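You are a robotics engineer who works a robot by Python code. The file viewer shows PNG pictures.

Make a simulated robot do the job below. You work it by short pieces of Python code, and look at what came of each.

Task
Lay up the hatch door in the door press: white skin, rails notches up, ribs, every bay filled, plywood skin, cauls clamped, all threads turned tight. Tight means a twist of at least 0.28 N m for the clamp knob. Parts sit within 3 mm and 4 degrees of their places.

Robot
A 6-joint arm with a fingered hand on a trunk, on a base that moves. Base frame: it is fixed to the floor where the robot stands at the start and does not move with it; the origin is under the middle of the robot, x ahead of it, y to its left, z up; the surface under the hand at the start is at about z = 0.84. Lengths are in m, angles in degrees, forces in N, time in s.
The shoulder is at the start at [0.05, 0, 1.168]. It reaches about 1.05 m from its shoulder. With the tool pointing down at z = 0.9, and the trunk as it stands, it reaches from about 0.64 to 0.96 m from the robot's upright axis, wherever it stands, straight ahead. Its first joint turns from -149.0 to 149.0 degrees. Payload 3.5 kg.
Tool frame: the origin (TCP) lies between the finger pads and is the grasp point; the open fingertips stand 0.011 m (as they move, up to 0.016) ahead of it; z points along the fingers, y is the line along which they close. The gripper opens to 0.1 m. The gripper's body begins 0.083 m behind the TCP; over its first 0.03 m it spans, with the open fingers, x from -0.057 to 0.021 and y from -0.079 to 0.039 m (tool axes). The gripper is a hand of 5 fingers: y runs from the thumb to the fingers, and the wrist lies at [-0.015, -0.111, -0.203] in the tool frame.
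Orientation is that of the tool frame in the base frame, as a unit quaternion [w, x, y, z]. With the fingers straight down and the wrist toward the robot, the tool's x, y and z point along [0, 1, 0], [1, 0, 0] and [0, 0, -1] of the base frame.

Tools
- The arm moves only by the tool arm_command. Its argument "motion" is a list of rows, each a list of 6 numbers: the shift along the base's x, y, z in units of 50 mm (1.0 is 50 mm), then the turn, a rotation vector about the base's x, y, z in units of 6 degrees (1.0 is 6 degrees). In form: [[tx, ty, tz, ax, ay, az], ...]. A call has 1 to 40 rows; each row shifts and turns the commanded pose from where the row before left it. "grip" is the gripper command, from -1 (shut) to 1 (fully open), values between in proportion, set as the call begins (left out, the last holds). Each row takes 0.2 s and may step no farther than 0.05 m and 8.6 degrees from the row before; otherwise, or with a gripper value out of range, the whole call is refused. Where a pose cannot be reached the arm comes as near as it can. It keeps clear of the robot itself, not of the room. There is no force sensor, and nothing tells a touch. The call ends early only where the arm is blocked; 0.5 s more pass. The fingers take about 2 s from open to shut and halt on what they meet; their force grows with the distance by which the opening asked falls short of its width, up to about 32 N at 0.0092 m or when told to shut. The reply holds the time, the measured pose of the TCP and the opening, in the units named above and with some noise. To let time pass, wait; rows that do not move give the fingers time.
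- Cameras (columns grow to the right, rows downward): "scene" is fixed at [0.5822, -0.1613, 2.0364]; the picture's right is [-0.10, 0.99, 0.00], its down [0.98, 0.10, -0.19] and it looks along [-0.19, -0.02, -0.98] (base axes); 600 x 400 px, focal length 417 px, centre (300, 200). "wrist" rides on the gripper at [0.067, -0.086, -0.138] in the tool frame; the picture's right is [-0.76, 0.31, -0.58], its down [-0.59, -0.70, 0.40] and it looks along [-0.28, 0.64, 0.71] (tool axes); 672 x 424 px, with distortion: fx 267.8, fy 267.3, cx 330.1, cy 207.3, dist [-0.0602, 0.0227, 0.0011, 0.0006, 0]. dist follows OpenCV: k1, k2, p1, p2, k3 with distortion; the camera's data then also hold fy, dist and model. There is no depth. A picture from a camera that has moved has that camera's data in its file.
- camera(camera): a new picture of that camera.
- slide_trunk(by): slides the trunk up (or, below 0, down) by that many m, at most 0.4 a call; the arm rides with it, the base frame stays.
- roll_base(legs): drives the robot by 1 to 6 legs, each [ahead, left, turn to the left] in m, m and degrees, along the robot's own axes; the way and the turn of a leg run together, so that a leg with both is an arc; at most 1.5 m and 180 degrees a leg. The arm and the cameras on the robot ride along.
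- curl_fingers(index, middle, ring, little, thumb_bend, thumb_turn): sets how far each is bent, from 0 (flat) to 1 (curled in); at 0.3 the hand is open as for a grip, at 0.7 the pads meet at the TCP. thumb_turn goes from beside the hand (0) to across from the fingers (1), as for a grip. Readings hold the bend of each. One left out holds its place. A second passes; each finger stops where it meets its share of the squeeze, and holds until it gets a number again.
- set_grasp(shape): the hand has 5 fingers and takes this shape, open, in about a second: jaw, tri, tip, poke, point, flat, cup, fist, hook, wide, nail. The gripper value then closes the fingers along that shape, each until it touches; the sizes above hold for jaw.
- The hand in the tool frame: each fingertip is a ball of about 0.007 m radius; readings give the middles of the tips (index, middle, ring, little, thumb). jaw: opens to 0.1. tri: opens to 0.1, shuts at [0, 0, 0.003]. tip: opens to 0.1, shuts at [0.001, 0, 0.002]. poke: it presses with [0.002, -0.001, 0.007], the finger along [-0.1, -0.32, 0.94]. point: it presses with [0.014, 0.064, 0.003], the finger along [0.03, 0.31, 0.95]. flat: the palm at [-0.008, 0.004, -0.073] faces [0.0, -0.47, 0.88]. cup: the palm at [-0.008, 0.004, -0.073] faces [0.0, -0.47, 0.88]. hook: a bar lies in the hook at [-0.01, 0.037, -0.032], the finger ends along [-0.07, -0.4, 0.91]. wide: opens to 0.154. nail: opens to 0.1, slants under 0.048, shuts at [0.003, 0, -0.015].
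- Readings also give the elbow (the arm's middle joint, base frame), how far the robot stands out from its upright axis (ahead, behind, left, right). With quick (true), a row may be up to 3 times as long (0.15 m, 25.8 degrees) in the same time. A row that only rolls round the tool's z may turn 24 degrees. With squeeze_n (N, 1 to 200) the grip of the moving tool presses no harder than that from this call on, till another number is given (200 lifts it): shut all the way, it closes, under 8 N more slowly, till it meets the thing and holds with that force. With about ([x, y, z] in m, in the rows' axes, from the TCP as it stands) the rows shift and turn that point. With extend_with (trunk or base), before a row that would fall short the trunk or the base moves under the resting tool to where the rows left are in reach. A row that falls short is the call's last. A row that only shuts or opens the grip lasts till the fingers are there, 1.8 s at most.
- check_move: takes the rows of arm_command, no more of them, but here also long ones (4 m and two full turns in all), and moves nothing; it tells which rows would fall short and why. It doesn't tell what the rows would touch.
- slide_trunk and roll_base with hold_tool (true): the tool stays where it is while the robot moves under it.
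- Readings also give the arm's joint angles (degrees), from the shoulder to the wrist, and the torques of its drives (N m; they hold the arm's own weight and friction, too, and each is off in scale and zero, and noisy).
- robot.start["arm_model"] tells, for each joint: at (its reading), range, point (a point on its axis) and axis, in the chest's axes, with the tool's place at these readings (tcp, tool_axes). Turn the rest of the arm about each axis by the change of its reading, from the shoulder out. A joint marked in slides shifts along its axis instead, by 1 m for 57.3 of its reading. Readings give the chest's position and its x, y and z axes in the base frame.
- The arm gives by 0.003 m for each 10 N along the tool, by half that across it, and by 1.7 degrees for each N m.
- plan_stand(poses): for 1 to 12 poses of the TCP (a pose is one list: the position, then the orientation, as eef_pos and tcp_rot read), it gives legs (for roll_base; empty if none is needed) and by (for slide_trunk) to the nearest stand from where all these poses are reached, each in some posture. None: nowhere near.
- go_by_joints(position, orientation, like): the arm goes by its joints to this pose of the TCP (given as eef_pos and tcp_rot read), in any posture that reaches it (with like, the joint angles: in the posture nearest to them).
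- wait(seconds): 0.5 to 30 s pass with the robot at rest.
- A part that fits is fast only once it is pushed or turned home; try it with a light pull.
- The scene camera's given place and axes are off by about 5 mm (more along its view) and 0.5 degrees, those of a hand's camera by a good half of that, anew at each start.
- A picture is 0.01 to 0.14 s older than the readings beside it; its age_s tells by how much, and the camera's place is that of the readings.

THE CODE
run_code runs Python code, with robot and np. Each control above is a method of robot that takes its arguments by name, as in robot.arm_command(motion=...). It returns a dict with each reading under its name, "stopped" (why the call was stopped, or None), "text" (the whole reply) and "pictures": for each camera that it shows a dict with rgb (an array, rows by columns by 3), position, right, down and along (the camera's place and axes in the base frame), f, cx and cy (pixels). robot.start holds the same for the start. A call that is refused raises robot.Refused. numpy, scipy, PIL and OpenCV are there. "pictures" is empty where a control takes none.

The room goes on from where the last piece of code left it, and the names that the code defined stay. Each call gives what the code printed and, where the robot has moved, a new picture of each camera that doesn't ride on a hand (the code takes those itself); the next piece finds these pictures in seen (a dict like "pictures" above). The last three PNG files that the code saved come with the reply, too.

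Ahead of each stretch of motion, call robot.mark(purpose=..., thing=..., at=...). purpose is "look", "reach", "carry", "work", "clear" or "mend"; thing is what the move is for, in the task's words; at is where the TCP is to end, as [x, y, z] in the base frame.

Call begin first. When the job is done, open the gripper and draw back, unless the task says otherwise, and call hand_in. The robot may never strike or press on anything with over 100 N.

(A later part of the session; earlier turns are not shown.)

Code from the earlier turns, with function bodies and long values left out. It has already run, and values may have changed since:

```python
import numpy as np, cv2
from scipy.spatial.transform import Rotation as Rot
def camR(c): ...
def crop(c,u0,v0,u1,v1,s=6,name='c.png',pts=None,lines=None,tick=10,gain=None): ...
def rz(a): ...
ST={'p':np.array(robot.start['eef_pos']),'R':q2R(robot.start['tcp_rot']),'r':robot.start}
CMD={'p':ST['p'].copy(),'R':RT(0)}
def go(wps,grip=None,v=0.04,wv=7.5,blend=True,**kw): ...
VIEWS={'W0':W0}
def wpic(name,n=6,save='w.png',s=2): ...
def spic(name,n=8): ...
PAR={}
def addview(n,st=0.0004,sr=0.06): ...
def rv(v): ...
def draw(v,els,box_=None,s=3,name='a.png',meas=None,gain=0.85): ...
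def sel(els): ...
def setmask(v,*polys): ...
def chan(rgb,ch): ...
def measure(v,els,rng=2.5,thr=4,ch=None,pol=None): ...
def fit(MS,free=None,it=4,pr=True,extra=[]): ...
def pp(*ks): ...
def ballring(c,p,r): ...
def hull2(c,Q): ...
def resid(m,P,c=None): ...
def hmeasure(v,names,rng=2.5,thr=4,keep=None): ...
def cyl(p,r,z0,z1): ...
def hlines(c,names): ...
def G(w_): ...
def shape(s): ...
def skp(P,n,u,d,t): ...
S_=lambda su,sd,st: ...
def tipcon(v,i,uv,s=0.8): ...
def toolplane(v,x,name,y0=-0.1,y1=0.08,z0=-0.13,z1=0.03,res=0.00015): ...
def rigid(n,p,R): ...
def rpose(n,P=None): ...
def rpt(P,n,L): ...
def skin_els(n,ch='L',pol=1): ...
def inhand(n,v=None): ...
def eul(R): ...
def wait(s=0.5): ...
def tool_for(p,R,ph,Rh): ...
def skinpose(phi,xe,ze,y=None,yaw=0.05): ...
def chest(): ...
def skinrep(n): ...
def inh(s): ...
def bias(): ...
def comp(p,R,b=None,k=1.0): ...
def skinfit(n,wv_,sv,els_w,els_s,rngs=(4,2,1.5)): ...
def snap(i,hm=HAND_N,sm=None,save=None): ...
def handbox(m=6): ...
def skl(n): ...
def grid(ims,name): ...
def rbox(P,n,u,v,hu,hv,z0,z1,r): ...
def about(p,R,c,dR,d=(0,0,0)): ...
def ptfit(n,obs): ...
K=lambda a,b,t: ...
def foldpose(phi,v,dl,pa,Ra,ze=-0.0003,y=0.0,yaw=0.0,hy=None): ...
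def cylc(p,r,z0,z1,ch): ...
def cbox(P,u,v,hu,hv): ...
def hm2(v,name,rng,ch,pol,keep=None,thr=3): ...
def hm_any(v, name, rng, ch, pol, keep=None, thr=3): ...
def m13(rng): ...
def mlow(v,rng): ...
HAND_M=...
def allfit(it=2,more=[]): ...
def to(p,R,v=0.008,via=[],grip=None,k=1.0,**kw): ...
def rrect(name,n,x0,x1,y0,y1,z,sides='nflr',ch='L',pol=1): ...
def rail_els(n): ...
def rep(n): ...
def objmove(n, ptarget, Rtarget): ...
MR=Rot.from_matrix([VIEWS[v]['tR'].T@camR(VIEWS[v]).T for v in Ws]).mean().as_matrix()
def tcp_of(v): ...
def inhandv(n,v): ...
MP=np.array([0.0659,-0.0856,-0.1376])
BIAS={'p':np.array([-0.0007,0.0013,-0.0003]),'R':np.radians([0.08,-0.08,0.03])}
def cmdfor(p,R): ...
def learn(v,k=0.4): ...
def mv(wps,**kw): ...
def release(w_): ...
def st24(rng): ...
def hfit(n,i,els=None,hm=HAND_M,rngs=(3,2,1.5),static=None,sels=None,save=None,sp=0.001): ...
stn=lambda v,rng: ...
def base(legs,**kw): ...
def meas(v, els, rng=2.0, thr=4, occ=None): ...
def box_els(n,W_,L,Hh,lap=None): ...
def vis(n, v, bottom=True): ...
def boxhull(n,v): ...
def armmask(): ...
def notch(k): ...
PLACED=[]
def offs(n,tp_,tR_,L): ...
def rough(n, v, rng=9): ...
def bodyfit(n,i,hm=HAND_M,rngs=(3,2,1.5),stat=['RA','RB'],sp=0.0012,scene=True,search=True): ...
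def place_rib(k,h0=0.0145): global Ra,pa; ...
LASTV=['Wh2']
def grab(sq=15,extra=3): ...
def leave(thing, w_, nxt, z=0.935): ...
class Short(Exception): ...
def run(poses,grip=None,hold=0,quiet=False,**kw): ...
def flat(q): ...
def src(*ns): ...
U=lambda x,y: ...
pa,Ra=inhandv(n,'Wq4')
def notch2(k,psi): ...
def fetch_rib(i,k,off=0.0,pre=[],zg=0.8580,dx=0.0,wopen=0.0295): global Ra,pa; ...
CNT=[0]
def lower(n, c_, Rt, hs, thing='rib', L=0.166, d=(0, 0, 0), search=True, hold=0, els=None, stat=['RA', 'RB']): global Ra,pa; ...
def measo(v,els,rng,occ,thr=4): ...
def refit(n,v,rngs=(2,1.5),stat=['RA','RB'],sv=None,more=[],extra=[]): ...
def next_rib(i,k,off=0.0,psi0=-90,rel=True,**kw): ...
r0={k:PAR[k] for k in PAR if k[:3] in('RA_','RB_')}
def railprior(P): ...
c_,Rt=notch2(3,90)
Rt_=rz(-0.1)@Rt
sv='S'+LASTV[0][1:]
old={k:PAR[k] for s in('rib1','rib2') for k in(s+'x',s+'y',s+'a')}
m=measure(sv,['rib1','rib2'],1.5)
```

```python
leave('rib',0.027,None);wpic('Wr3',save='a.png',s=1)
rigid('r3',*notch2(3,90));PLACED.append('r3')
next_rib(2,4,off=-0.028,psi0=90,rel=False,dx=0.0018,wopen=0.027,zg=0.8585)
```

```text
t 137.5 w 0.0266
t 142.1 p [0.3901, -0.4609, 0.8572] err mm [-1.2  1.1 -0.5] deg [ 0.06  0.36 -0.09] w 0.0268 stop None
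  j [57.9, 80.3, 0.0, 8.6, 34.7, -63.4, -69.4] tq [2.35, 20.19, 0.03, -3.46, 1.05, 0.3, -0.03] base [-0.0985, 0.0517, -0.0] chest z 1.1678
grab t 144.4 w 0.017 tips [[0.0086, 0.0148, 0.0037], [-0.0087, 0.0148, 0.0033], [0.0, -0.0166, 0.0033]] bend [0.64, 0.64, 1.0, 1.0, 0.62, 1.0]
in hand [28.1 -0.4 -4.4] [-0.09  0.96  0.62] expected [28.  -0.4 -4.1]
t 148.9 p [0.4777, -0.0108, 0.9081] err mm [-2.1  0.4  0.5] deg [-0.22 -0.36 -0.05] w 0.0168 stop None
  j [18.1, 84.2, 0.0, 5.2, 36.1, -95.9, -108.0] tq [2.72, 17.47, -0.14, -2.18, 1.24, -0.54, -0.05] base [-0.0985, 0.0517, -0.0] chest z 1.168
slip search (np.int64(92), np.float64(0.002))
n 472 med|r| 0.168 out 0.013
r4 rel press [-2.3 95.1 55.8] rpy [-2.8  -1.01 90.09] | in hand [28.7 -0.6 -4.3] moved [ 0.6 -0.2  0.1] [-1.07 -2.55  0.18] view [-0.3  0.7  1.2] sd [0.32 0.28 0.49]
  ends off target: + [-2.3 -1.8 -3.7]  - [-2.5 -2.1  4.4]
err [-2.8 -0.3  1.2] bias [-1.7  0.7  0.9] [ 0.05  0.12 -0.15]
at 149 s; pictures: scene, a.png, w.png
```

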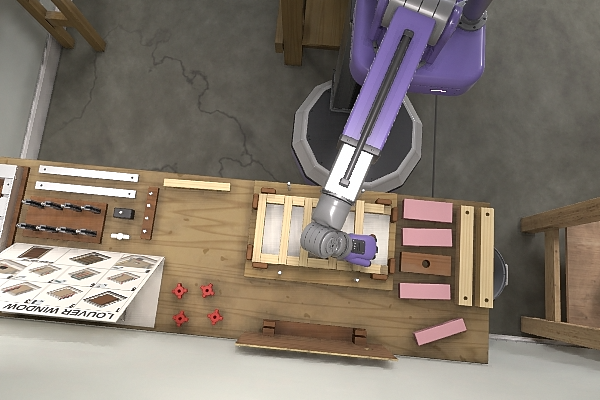

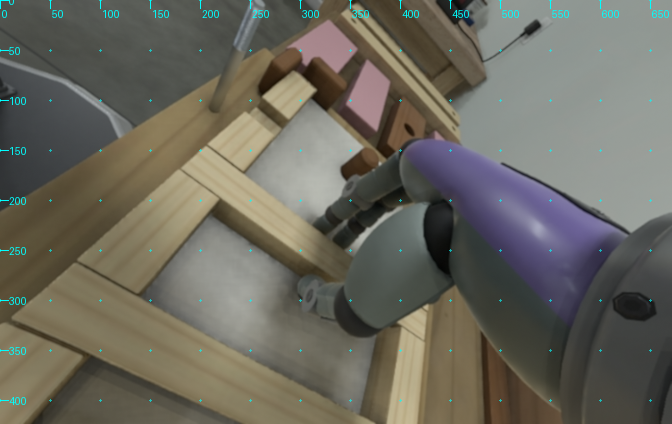

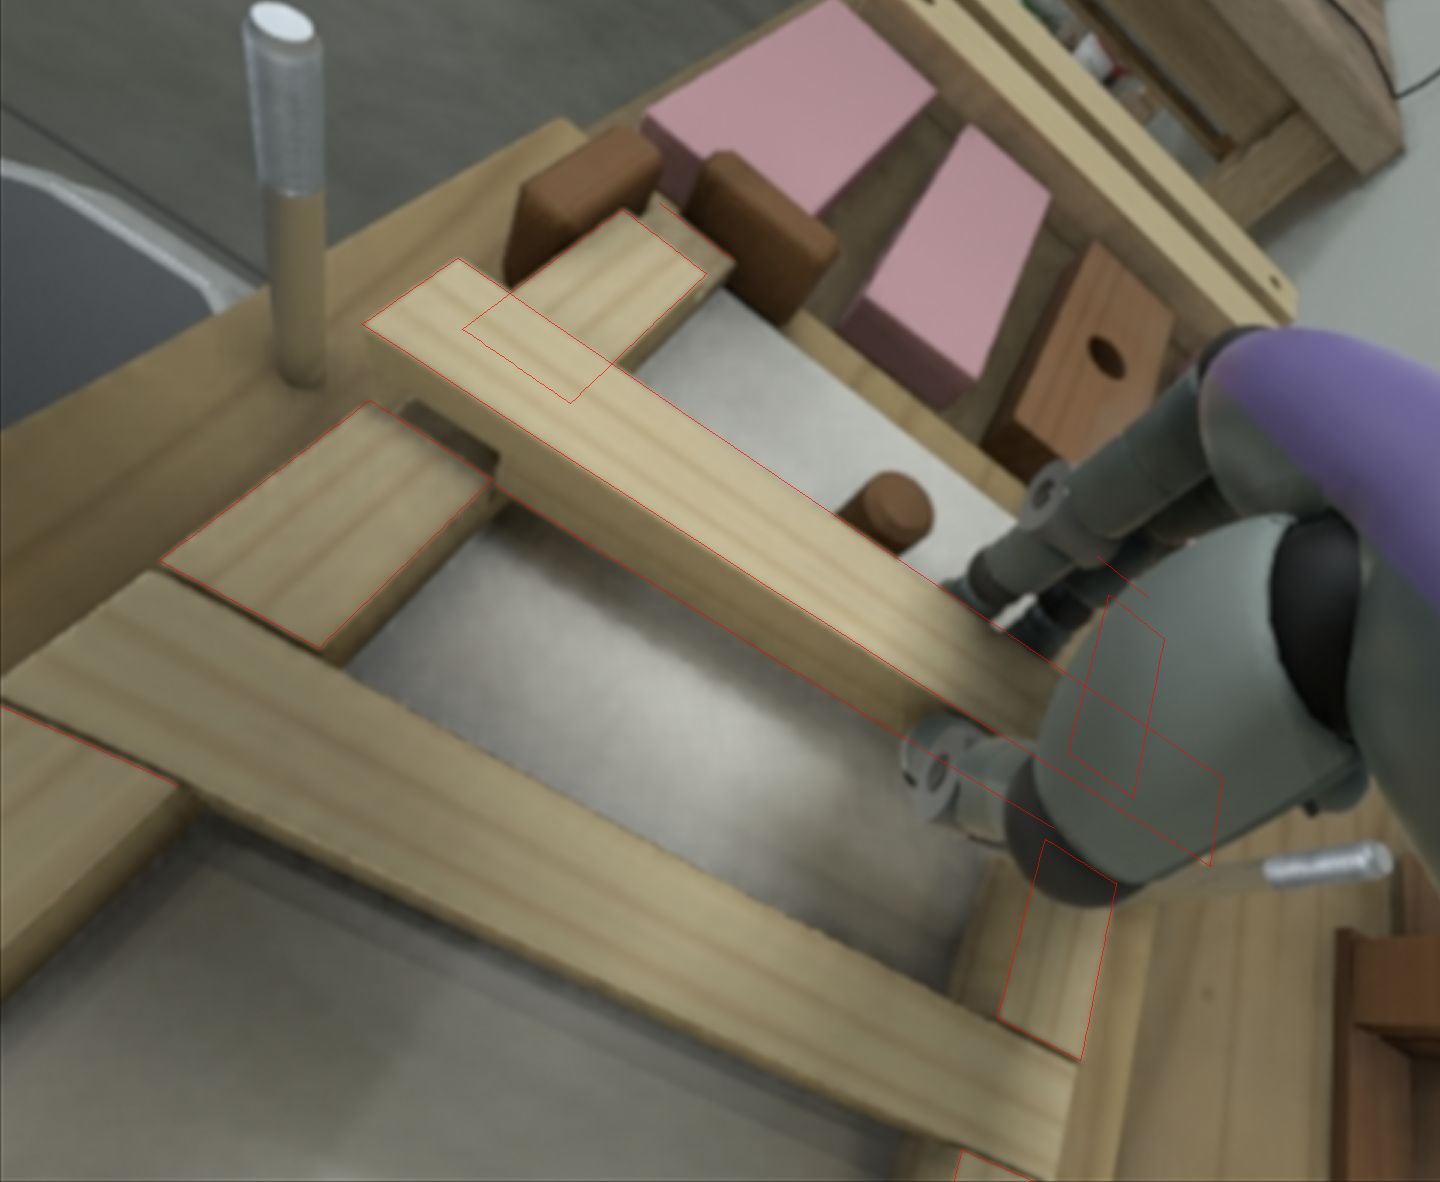

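```python
c_,Rt=notch2(4,90)
lower('r4',c_,Rt,[(0.027,0.003),(0.0148,0.005)],hold=1)
sv='S'+LASTV[0][1:]
grid([[crop(VIEWS[sv],343,188,383,218,s=14,name=None,tick=5),crop(VIEWS[sv],335,250,375,280,s=14,name=None,tick=5)]],'b.png')
```

```text
t 150.2 p [0.4807, -0.0078, 0.893] err mm [-1.2  1.5 -0. ] deg [-0.12 -0.17 -0.07] w 0.0168 stop None
  j [17.1, 83.0, 0.0, 6.0, 34.5, -96.3, -106.2] tq [2.3, 17.48, -0.02, -2.71, 1.23, -0.43, -0.06] base [-0.0985, 0.0517, -0.0] chest z 1.168
slip search (np.int64(111), np.float64(0.001))
n 483 med|r| 0.173 out 0.008
r4 rel press [ 0.6 98.7 40.6] rpy [ 0.56  0.21 90.28] | in hand [29.2  0.6 -2. ] moved [0.6 1.2 2.3] [ 0.29  0.52 -0.24] view [-1.1 -0.3  1. ] sd [0.32 0.26 0.48]
  ends off target: + [ 0.5  1.5 13.4]  - [ 0.5  1.9 11.8]
at 150 s; pictures: scene, w.png, b.png
```

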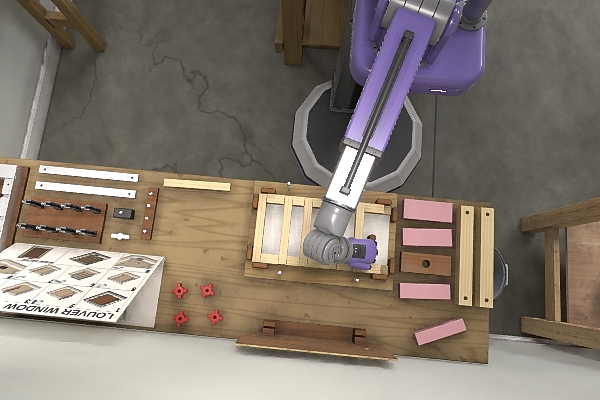

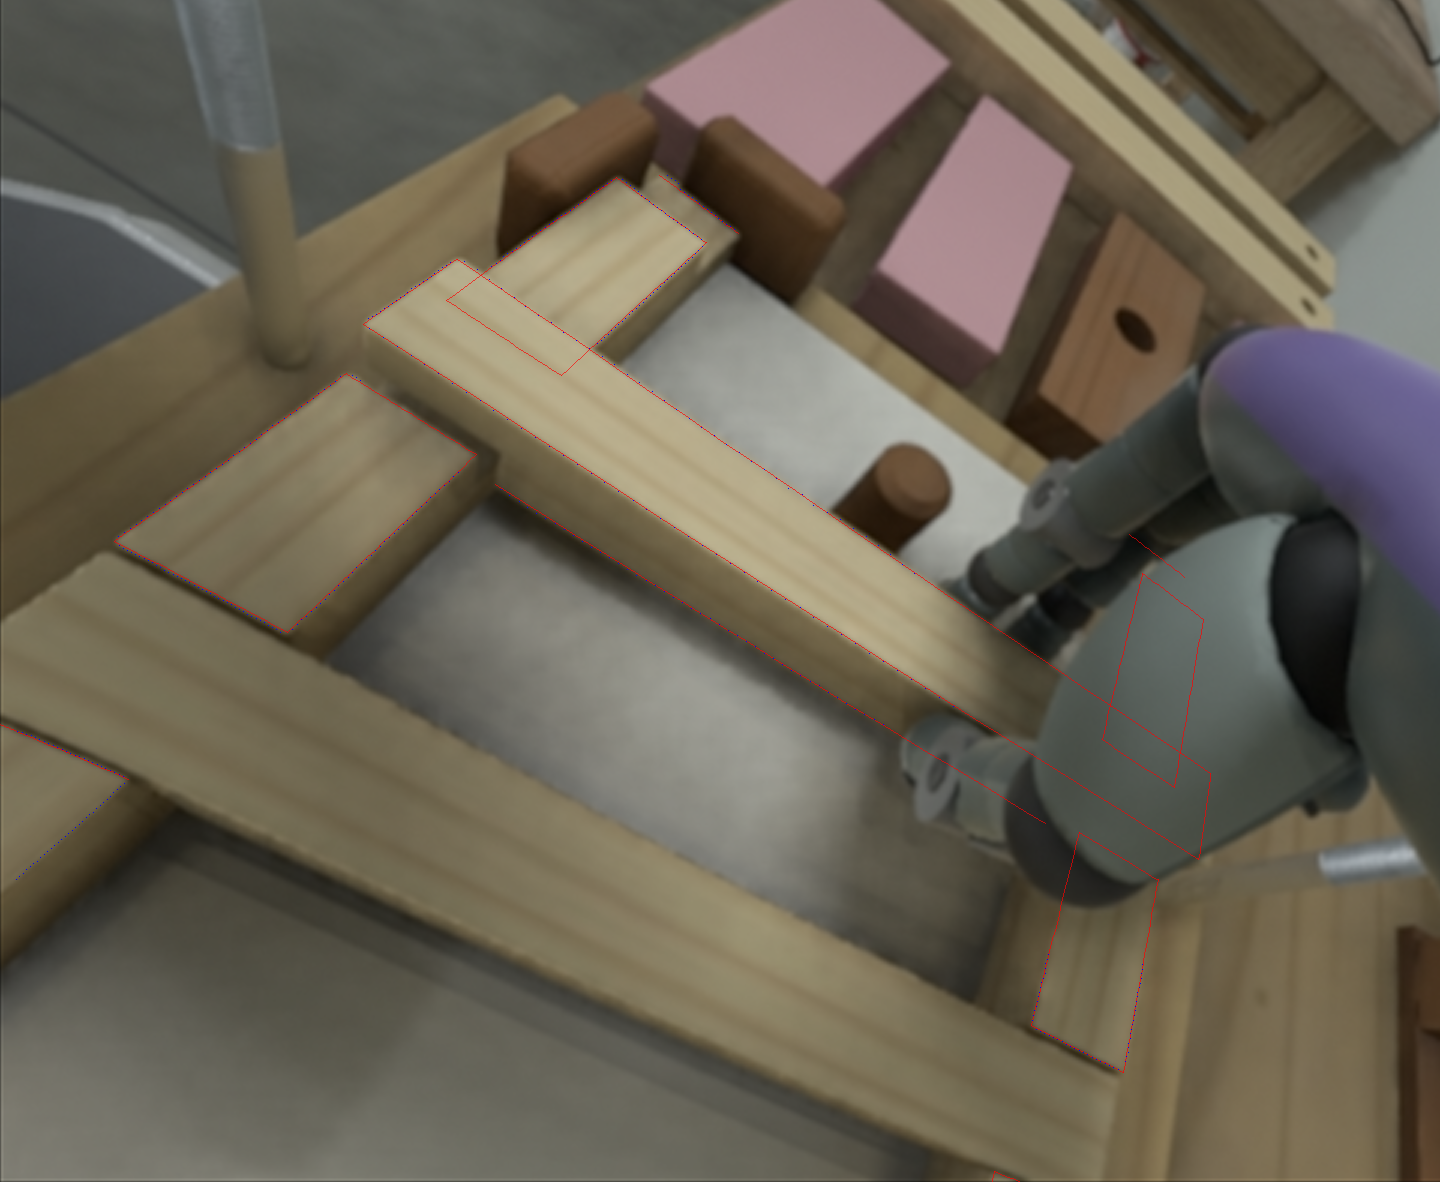

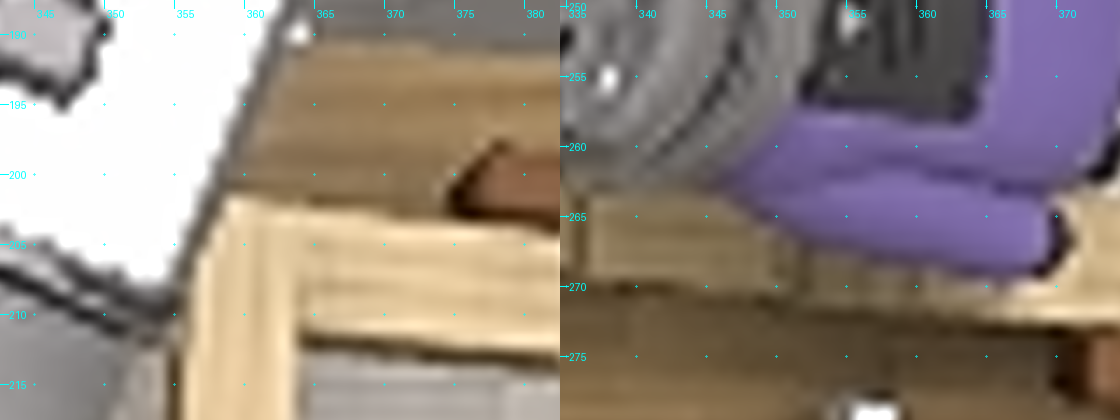

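```python
def bodyfit(n,i,hm=HAND_M,rngs=(3,2,1.5),stat=['RA','RB'],sp=0.0012,scene=True,search=True,new=True,yoff=0.0009):
    v='W%s'%i;sv='S%s'%i
    if new:
        wpic(v,save=None);addview(v,sp,0.1);setmask(v,hm,[(420,270),(470,270),(470,310),(420,310)])
        spic(sv);setmask(sv,*armmask())
        t0,tR=tcp_of(v);tp=0.4*t0+0.6*(CMD['p']+BIAS['p']);rigid(n,tp+tR@pa,tR@Ra)
        for k in range(3): PAR[v+'_t%d'%k]=(tp-t0)[k]
        if search: print('slip search',rough(n,v))
    T=np.array(VIEWS[v]['rd']['fingertips']);pin=(T[:2].mean(0)+T[4])/2+[0,yoff,0]
    def inh_prior(P):
        c=VIEWS[v];g=lambda k:np.array([P[v+k+str(j)] for j in range(3)])
        R=rv(g('_r'))@camR(c).T@MR.T;t=c['position']+g('_t')-R@MP;p,Rn=rpose(n,P)
        ax=0 if abs((R.T@Rn)[1,0])>0.7 else 1
        return np.r_[(R.T@(p-t)-pa)/[0.002,0.002,0.005],Rot.from_matrix(R.T@Rn@Ra.T).as_rotvec()/np.radians(2.5),(Rn.T@(t+R@pin-p))[ax]/0.00025]
    return refit(n,v,rngs,stat,sv if scene else None,extra=[inh_prior])
m=bodyfit('r4',LASTV[0][1:],new=False,rngs=(1.5,1.5));offs('r4',c_,Rt,0.166);print(ST['r']['fingertips'])
```

```text
n 483 med|r| 0.170 out 0.01
n 482 med|r| 0.169 out 0.01
r4 rel press [ 0.7 98.2 41.5] rpy [3.000e-02 1.100e-01 9.002e+01] | in hand [29.3  0.1 -2.9] moved [0.6 0.7 1.4] [ 0.17 -0.01  0.01] view [-1.1 -0.2  1. ] sd [0.33 0.18 0.34]
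  ends off target: + [ 0.5  1.3 13.6]  - [ 0.5  1.1 13.5]
[[0.0086, 0.0148, 0.0037], [-0.0087, 0.0148, 0.0033], [-0.0235, -0.0205, -0.0545], [-0.0323, -0.017, -0.0626], [0.0, -0.0166, 0.0033]]
at 150 s; pictures: none, as the robot has not moved
```

```python
lower('r4',c_,Rt,[(0.0137,0.001),(0.0137,0.001),(0.009,0.0025)],d=(0.0001,0.0002,0))
```

```text
t 151.1 p [0.4803, -0.009, 0.8893] err mm [-1.2  1.2  0.8] deg [-0.22 -0.15 -0.17] w 0.0168 stop None
  j [17.3, 82.6, 0.0, 6.0, 34.4, -96.0, -106.6] tq [1.81, 17.12, -0.08, -2.49, 1.14, -0.45, -0.01] base [-0.0985, 0.0517, -0.0] chest z 1.168
slip search (np.int64(114), np.float64(0.001))
n 493 med|r| 0.129 out 0.002
r4 rel press [-0.5 96.6 37.3] rpy [3.000e-02 4.600e-01 9.028e+01] | in hand [29.3 -0.1 -3. ] moved [ 0.  -0.2 -0.1] [ 0.25 -0.04 -0.13] view [-1.  -0.2  1.5] sd [0.32 0.18 0.33]
  ends off target: + [-0.6 -0.7  9.4]  - [-0.6 -0.2  9.3]
at 151 s; pictures: scene, w.png
```

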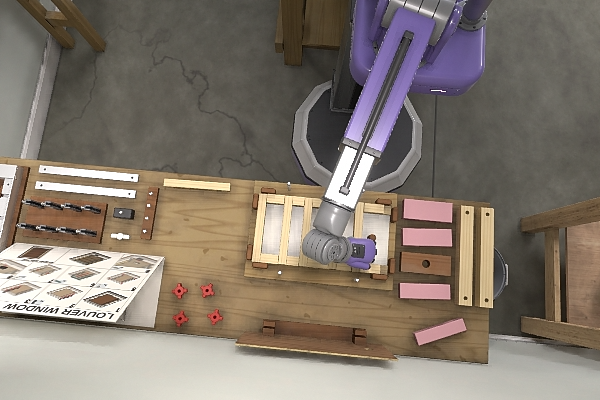

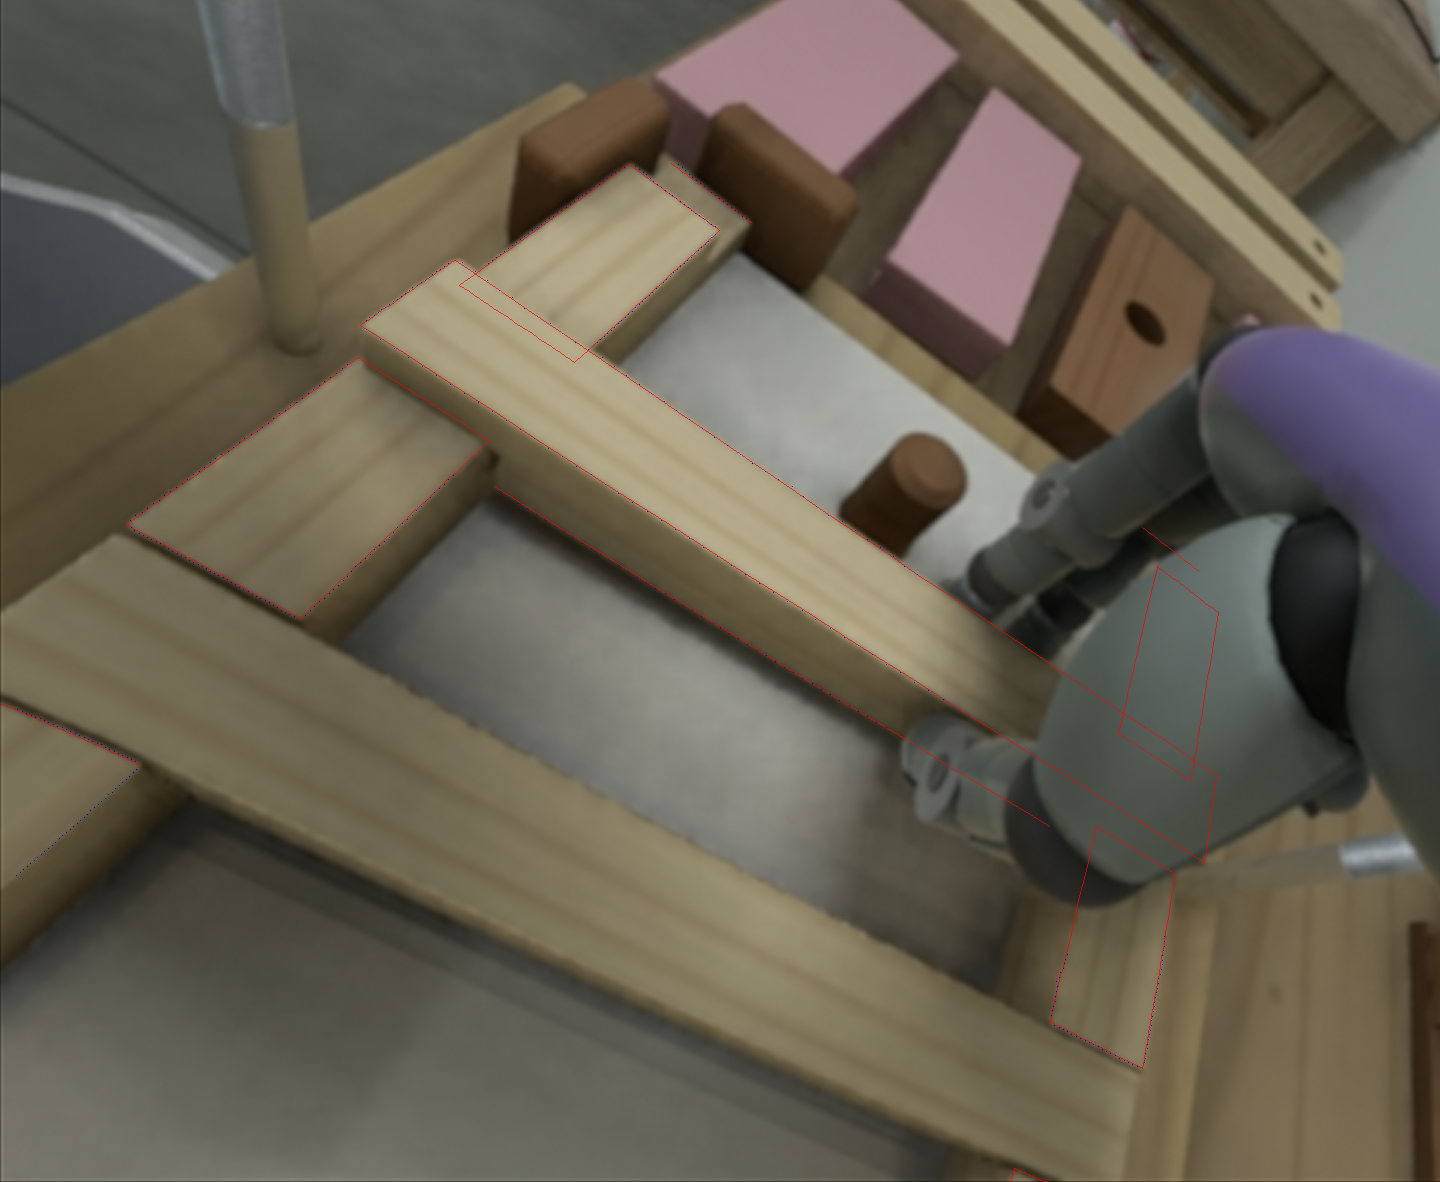

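```python
o=lower('r4',c_,Rt,[(0.0003,0.004)],d=(0,0.0,0))
if max(o[0][2],o[1][2])<5.5:
    leave('rib',0.0295,None);wpic('Wr4',save='a.png',s=1)
    rigid('r4',*notch2(4,90));PLACED.append('r4')
    sv='S'+LASTV[0][1:];old={k:PAR[k] for s in('rib1',) for k in(s+'x',s+'y',s+'a')}
    m=measure(sv,['rib1'],1.5);fit(m,list(old));print({k:round((PAR[k]-old[k])*1e3,2) for k in old})
```

```text
t 152.2 p [0.4802, -0.0091, 0.8843] err mm [-1.9  0.7  4.8] deg [-0.11 -0.   -0.03] w 0.0171 stop None
  j [17.4, 81.9, 0.0, 6.1, 34.9, -95.7, -107.1] tq [3.2, 10.04, 0.05, -2.7, -0.47, -0.25, -0.19] base [-0.0984, 0.0517, -0.0] chest z 1.1672
slip search (np.int64(33), np.float64(-0.004))
n 486 med|r| 0.139 out 0.002
r4 rel press [ 0.6 96.8 33.8] rpy [ 3.15 -0.57 90.34] | in hand [28.4 -0.  -5.7] moved [-0.8  0.1 -2.7] [-0.44  3.01 -0.08] view [-0.5 -0.6  0.6] sd [0.28 0.17 0.31]
  ends off target: + [ 0.6 -0.6 10.4]  - [0.3 0.1 1.2]
at 152 s; pictures: scene, w.png
```

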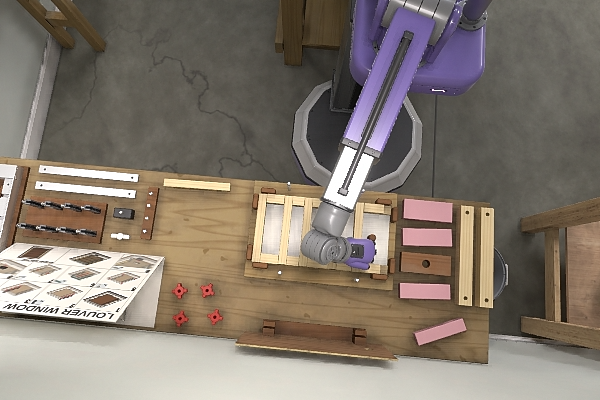

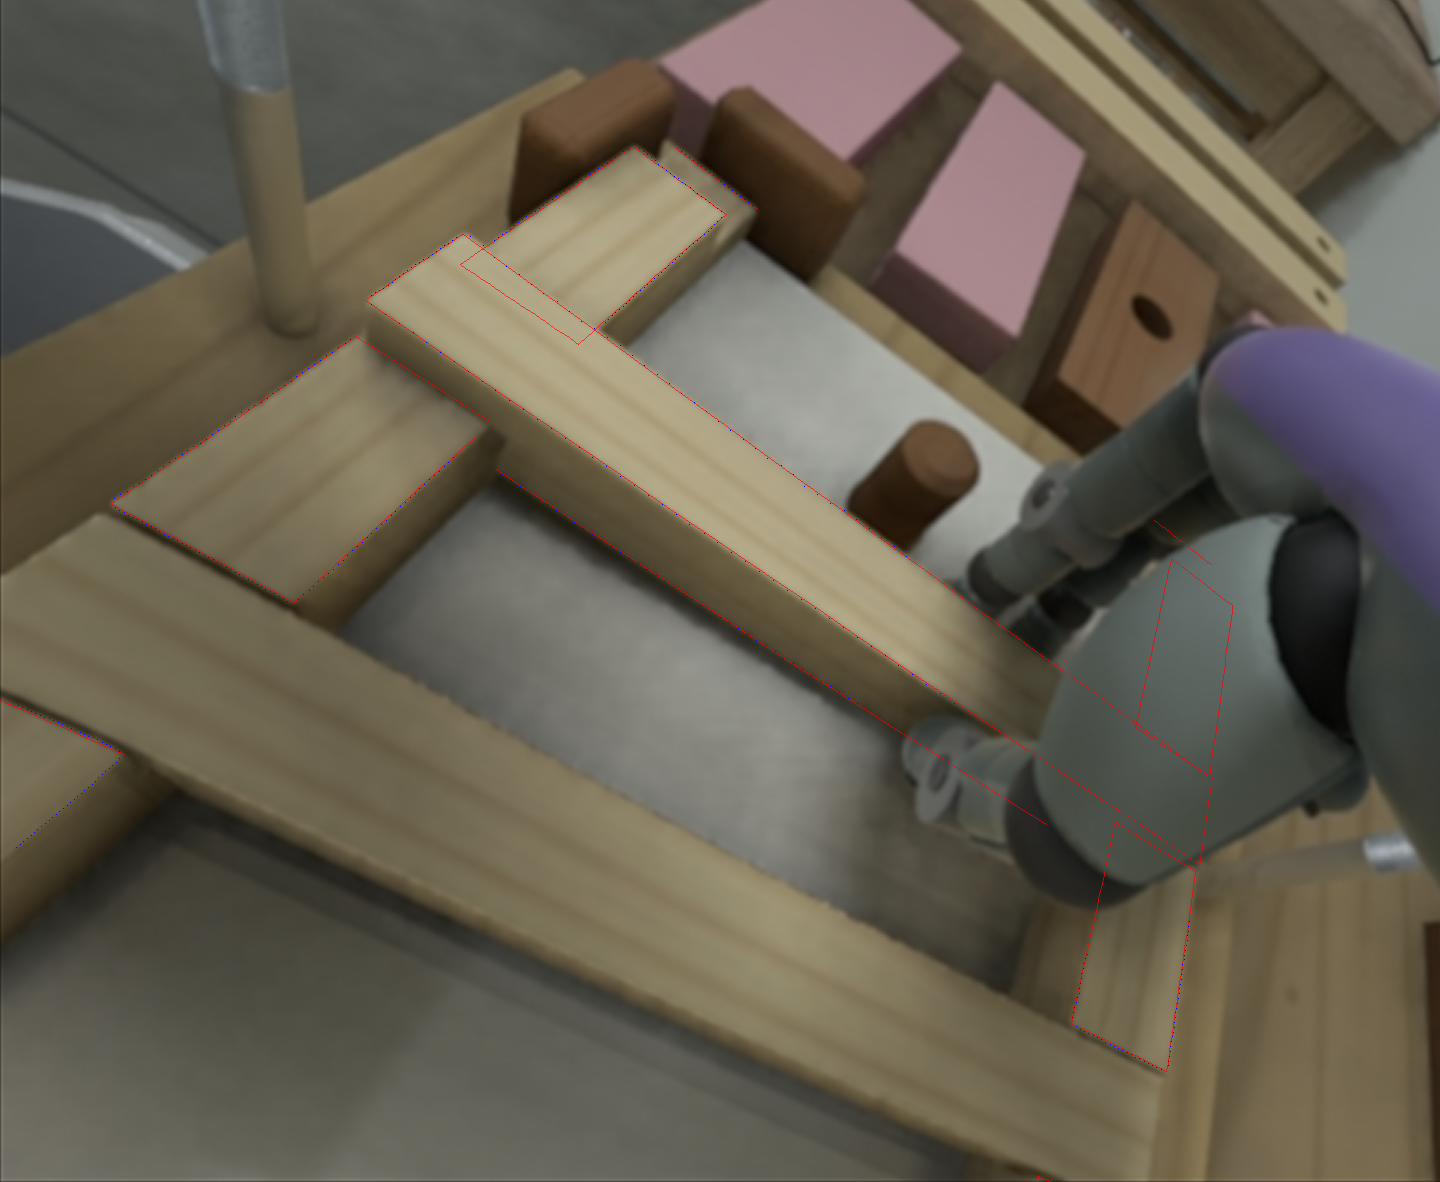

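```python
print(LASTV,CNT)
grid([[crop(VIEWS[v],105,95,185,195,s=6,name=None,gain=0.7,tick=0) for v in('Wl6','Wl7','Wl8')]],'a.png')
grid([[crop(VIEWS[v],348,192,376,222,s=16,name=None,tick=5) for v in('Sl6','Sl7','Sl8')]],'b.png')
```

```text
['Wl8'] [8]
at 152 s; pictures: a.png, b.png
```

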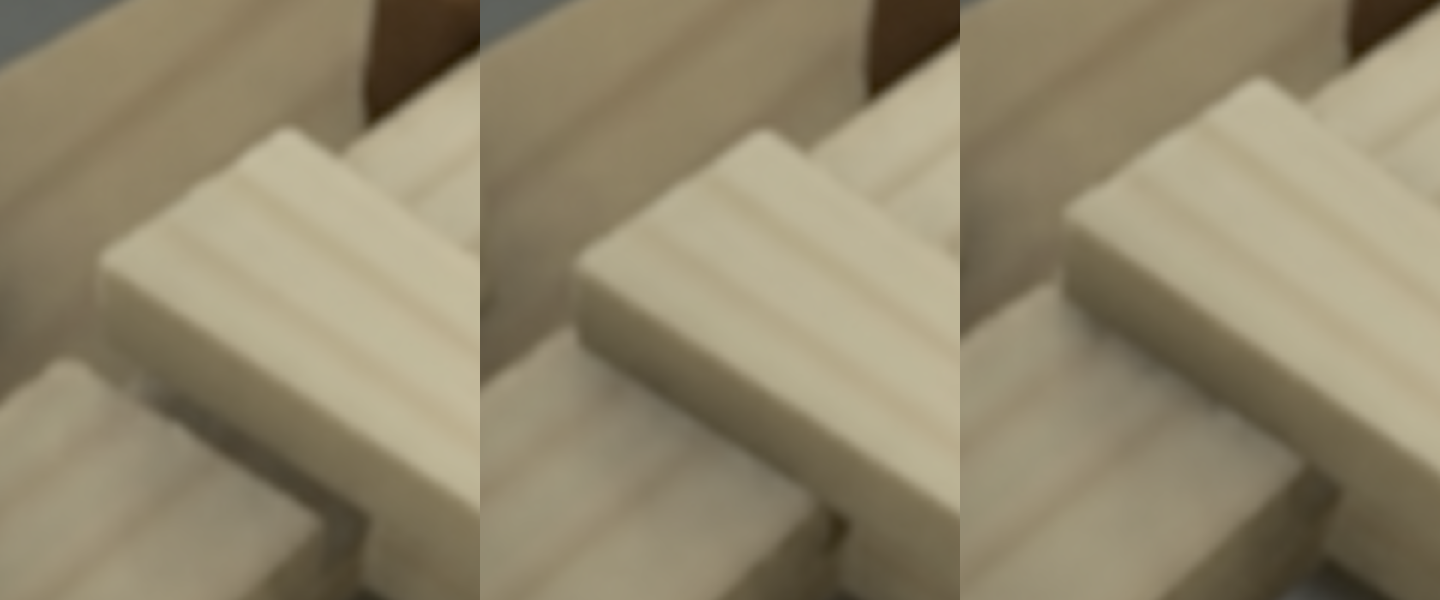

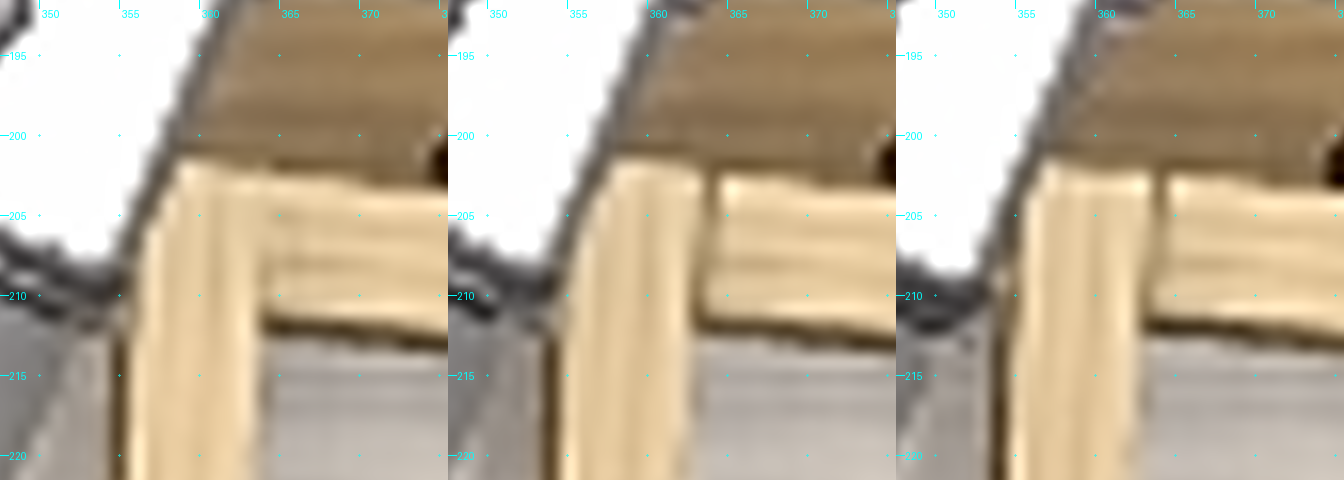

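```python
p=CMD['p'].copy();R=CMD['R'].copy()
robot.mark(purpose='mend',thing='rib',at=[float(p[0]),float(p[1]+0.001),0.890])
go([(p+[0,0.0002,0.0095],R,0.005),(p+[-0.0003,0.0011,0.0102],rz(-0.15)@R,0.001)],hold=0)
CNT[0]+=1;i='l%d'%CNT[0];m=bodyfit('r4',i);LASTV[0]='W'+i;offs('r4',c_,Rt,0.166)
draw('W'+i,vis('r4','W'+i)+['RA','RB'],(0,30,480,424),3,'w.png',meas=m)
grid([[crop(VIEWS[v],348,192,376,222,s=16,name=None,tick=5) for v in('Sl6','Sl8','S'+i)]],'b.png')
```

```text
t 153.3 p [0.4796, -0.0091, 0.8885] err mm [-2.2 -0.4 -1.2] deg [-0.22 -0.12  0.12] w 0.0169 stop None
  j [17.3, 82.6, 0.0, 6.0, 34.8, -96.2, -106.6] tq [2.23, 17.64, -0.02, -2.77, 1.28, -0.61, 0.0] base [-0.0985, 0.0517, -0.0] chest z 1.167
slip search (np.int64(90), np.float64(-0.003))
n 492 med|r| 0.135 out 0.002
r4 rel press [ 0.1 97.4 39.3] rpy [ 1.83 -0.43 89.97] | in hand [28.7 -0.1 -4.3] moved [-0.6 -0.  -1.3] [-0.51  1.7   0.27] view [-0.4 -0.2  1.6] sd [0.3  0.17 0.32]
  ends off target: + [ 0.   0.5 14. ]  - [-0.   0.1  8.7]
at 153 s; pictures: scene, w.png, b.png
```

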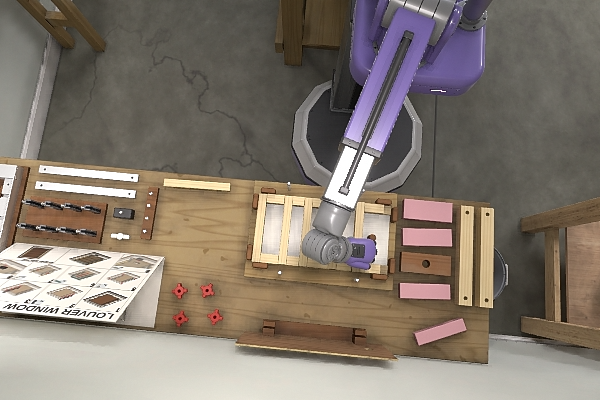

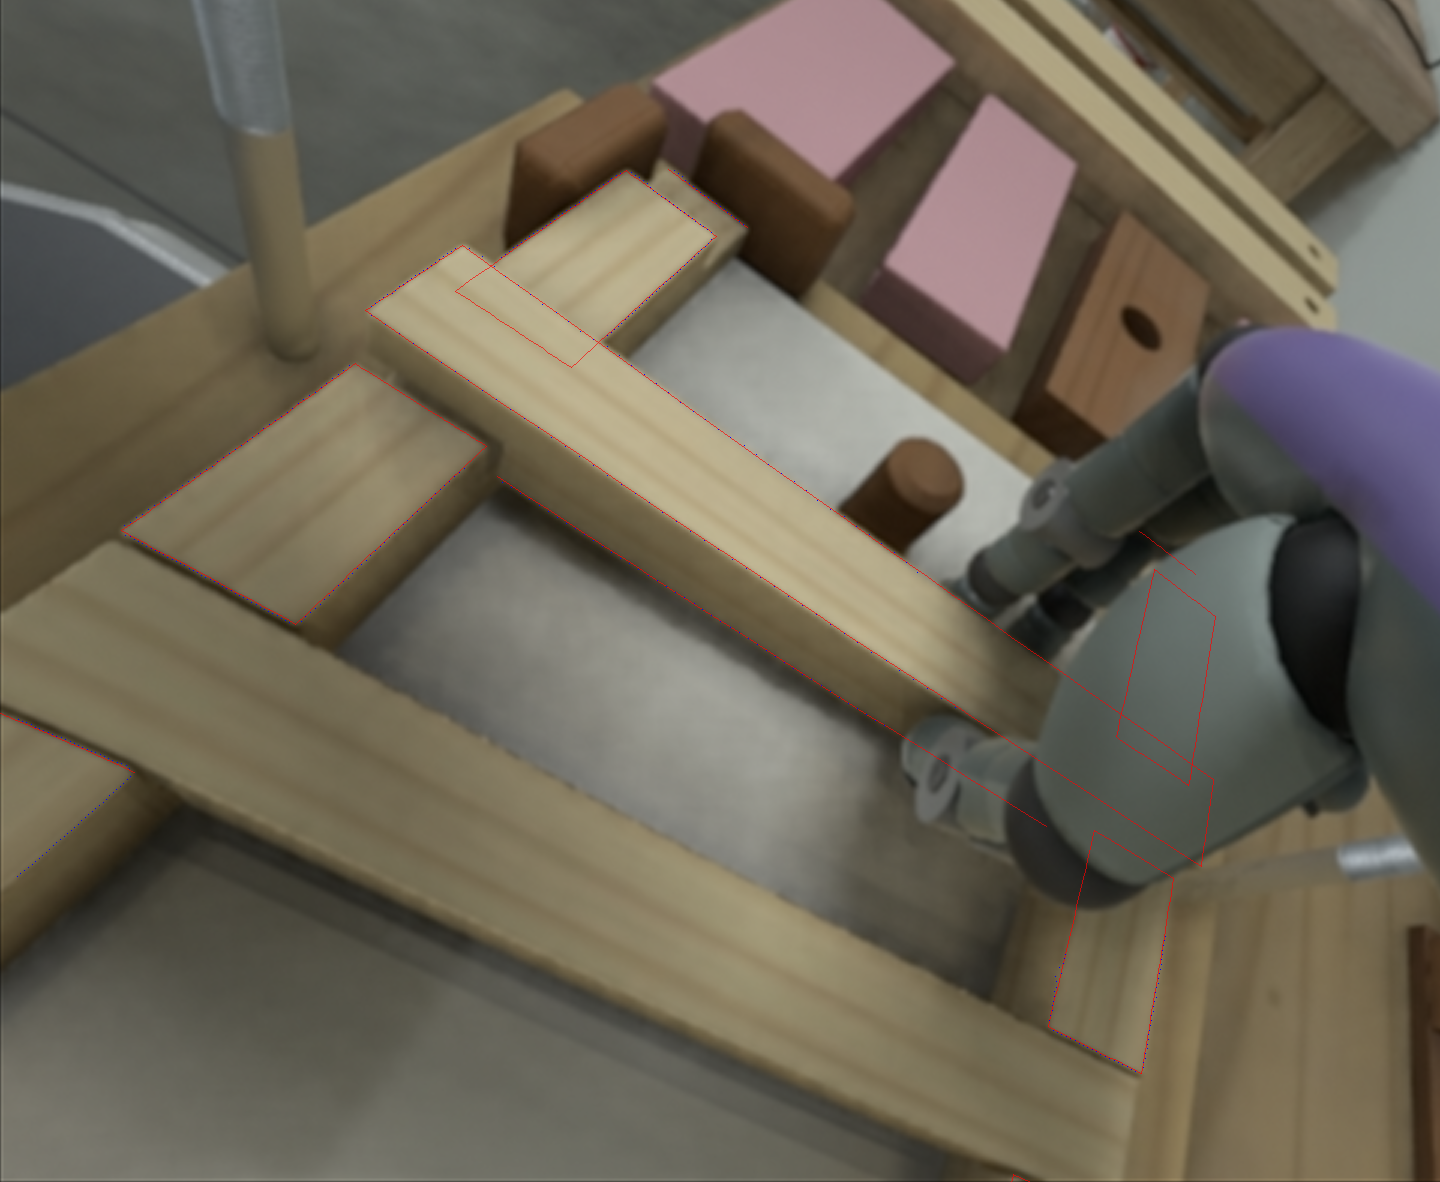

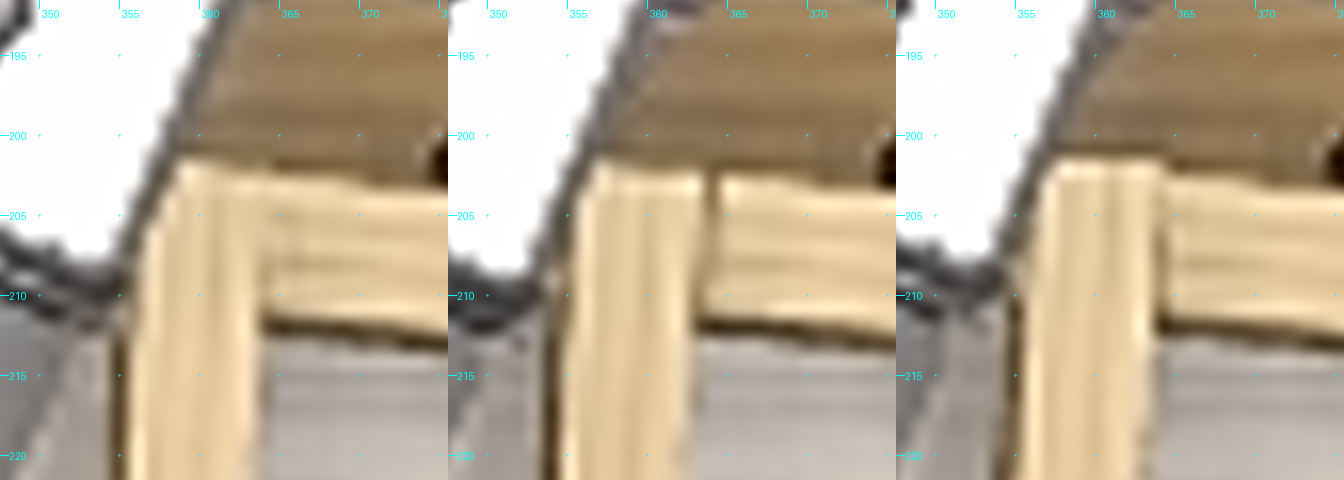

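```python
o=lower('r4',c_,rz(-0.15)@Rt,[(0.0105,0.002),(0.007,0.0025)],d=(0,0.0005,0))
```

```text
t 154.4 p [0.4805, -0.0075, 0.8874] err mm [-1.5  1.1  1.1] deg [-0.14 -0.23  0.01] w 0.0169 stop None
  j [17.4, 82.3, 0.0, 5.5, 35.1, -94.2, -108.1] tq [2.59, 16.78, -0.02, -2.48, 1.23, -0.4, -0.07] base [-0.0985, 0.0517, -0.0] chest z 1.167
slip search (np.int64(113), np.float64(0.0))
n 491 med|r| 0.127 out 0.0
r4 rel press [-1.  98.2 34.5] rpy [-1.37 -0.44 89.38] | in hand [29.4  0.1 -3.9] moved [0.7 0.2 0.4] [-0.18 -1.05  0.5 ] view [-0.5 -0.2  0.4] sd [0.32 0.18 0.33]
  ends off target: + [-1.1  2.1  4.5]  - [-1.2  0.3  8.5]
at 154 s; pictures: scene, w.png
```

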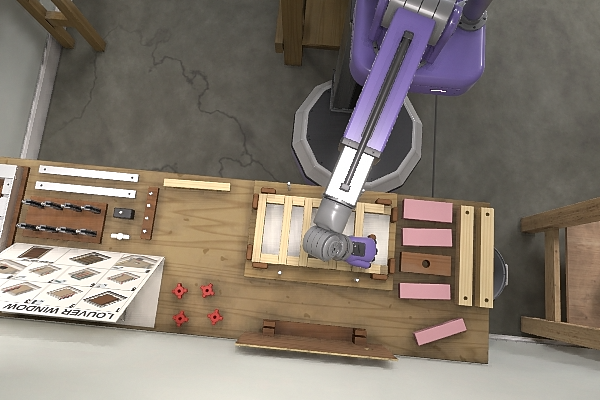

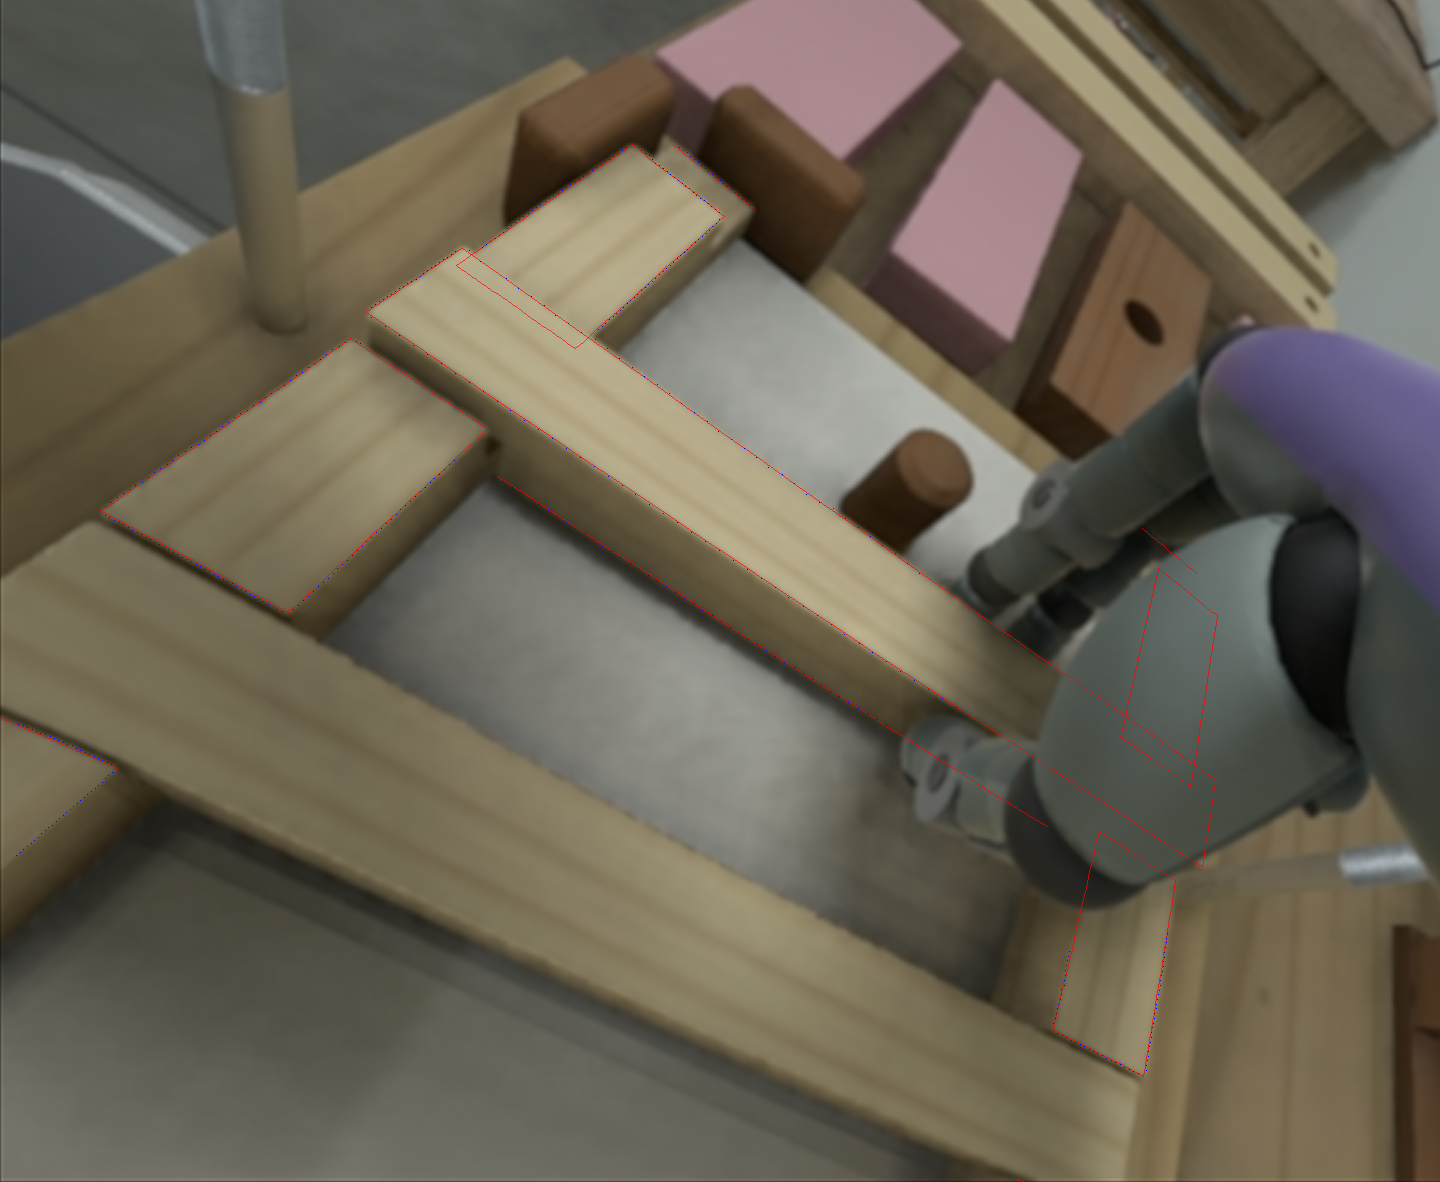

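```python
o=lower('r4',c_,rv([0,-0.008,0])@rz(-0.15)@Rt,[(-0.0003,0.003)],d=(-0.0003,0.0009,0))
if max(o[0][2],o[1][2])<5.5:
    leave('rib',0.0295,None);wpic('Wr4',save='a.png',s=2)
    rigid('r4',*notch2(4,90));PLACED.append('r4')
    sv='S'+LASTV[0][1:];old={k:PAR[k] for s in('rib1',) for k in(s+'x',s+'y',s+'a')}
    m=measure(sv,['rib1'],1.5);fit(m,list(old));print({k:round((PAR[k]-old[k])*1e3,2) for k in old})
```

```text
t 155.3 p [0.4795, -0.0081, 0.8795] err mm [-3.3  0.5  0.5] deg [ 0.18 -0.23 -0.12] w 0.0169 stop None
  j [17.2, 81.7, 0.0, 5.9, 34.6, -94.6, -108.0] tq [1.92, 17.32, 0.07, -2.19, 1.39, -0.14, -0.12] base [-0.0985, 0.0517, -0.0] chest z 1.167
slip search (np.int64(118), np.float64(0.001))
n 493 med|r| 0.124 out 0.0
r4 rel press [-0.  98.1 27.1] rpy [-0.34  0.7  89.91] | in hand [29.3  0.3 -3. ] moved [-0.2  0.2  0.9] [ 0.95 -0.02 -0.06] view [-1.4  0.1  0.7] sd [0.3  0.17 0.32]
  ends off target: + [-0.2  1.2 -0.7]  - [-0.2  1.  -1. ]
t 156.9 w 0.0292
n 71 med|r| 0.125 out 0.0
{'rib1x': np.float64(-2.56), 'rib1y': np.float64(0.45), 'rib1a': np.float64(27.88)}
at 157 s; pictures: scene, w.png, a.png
```

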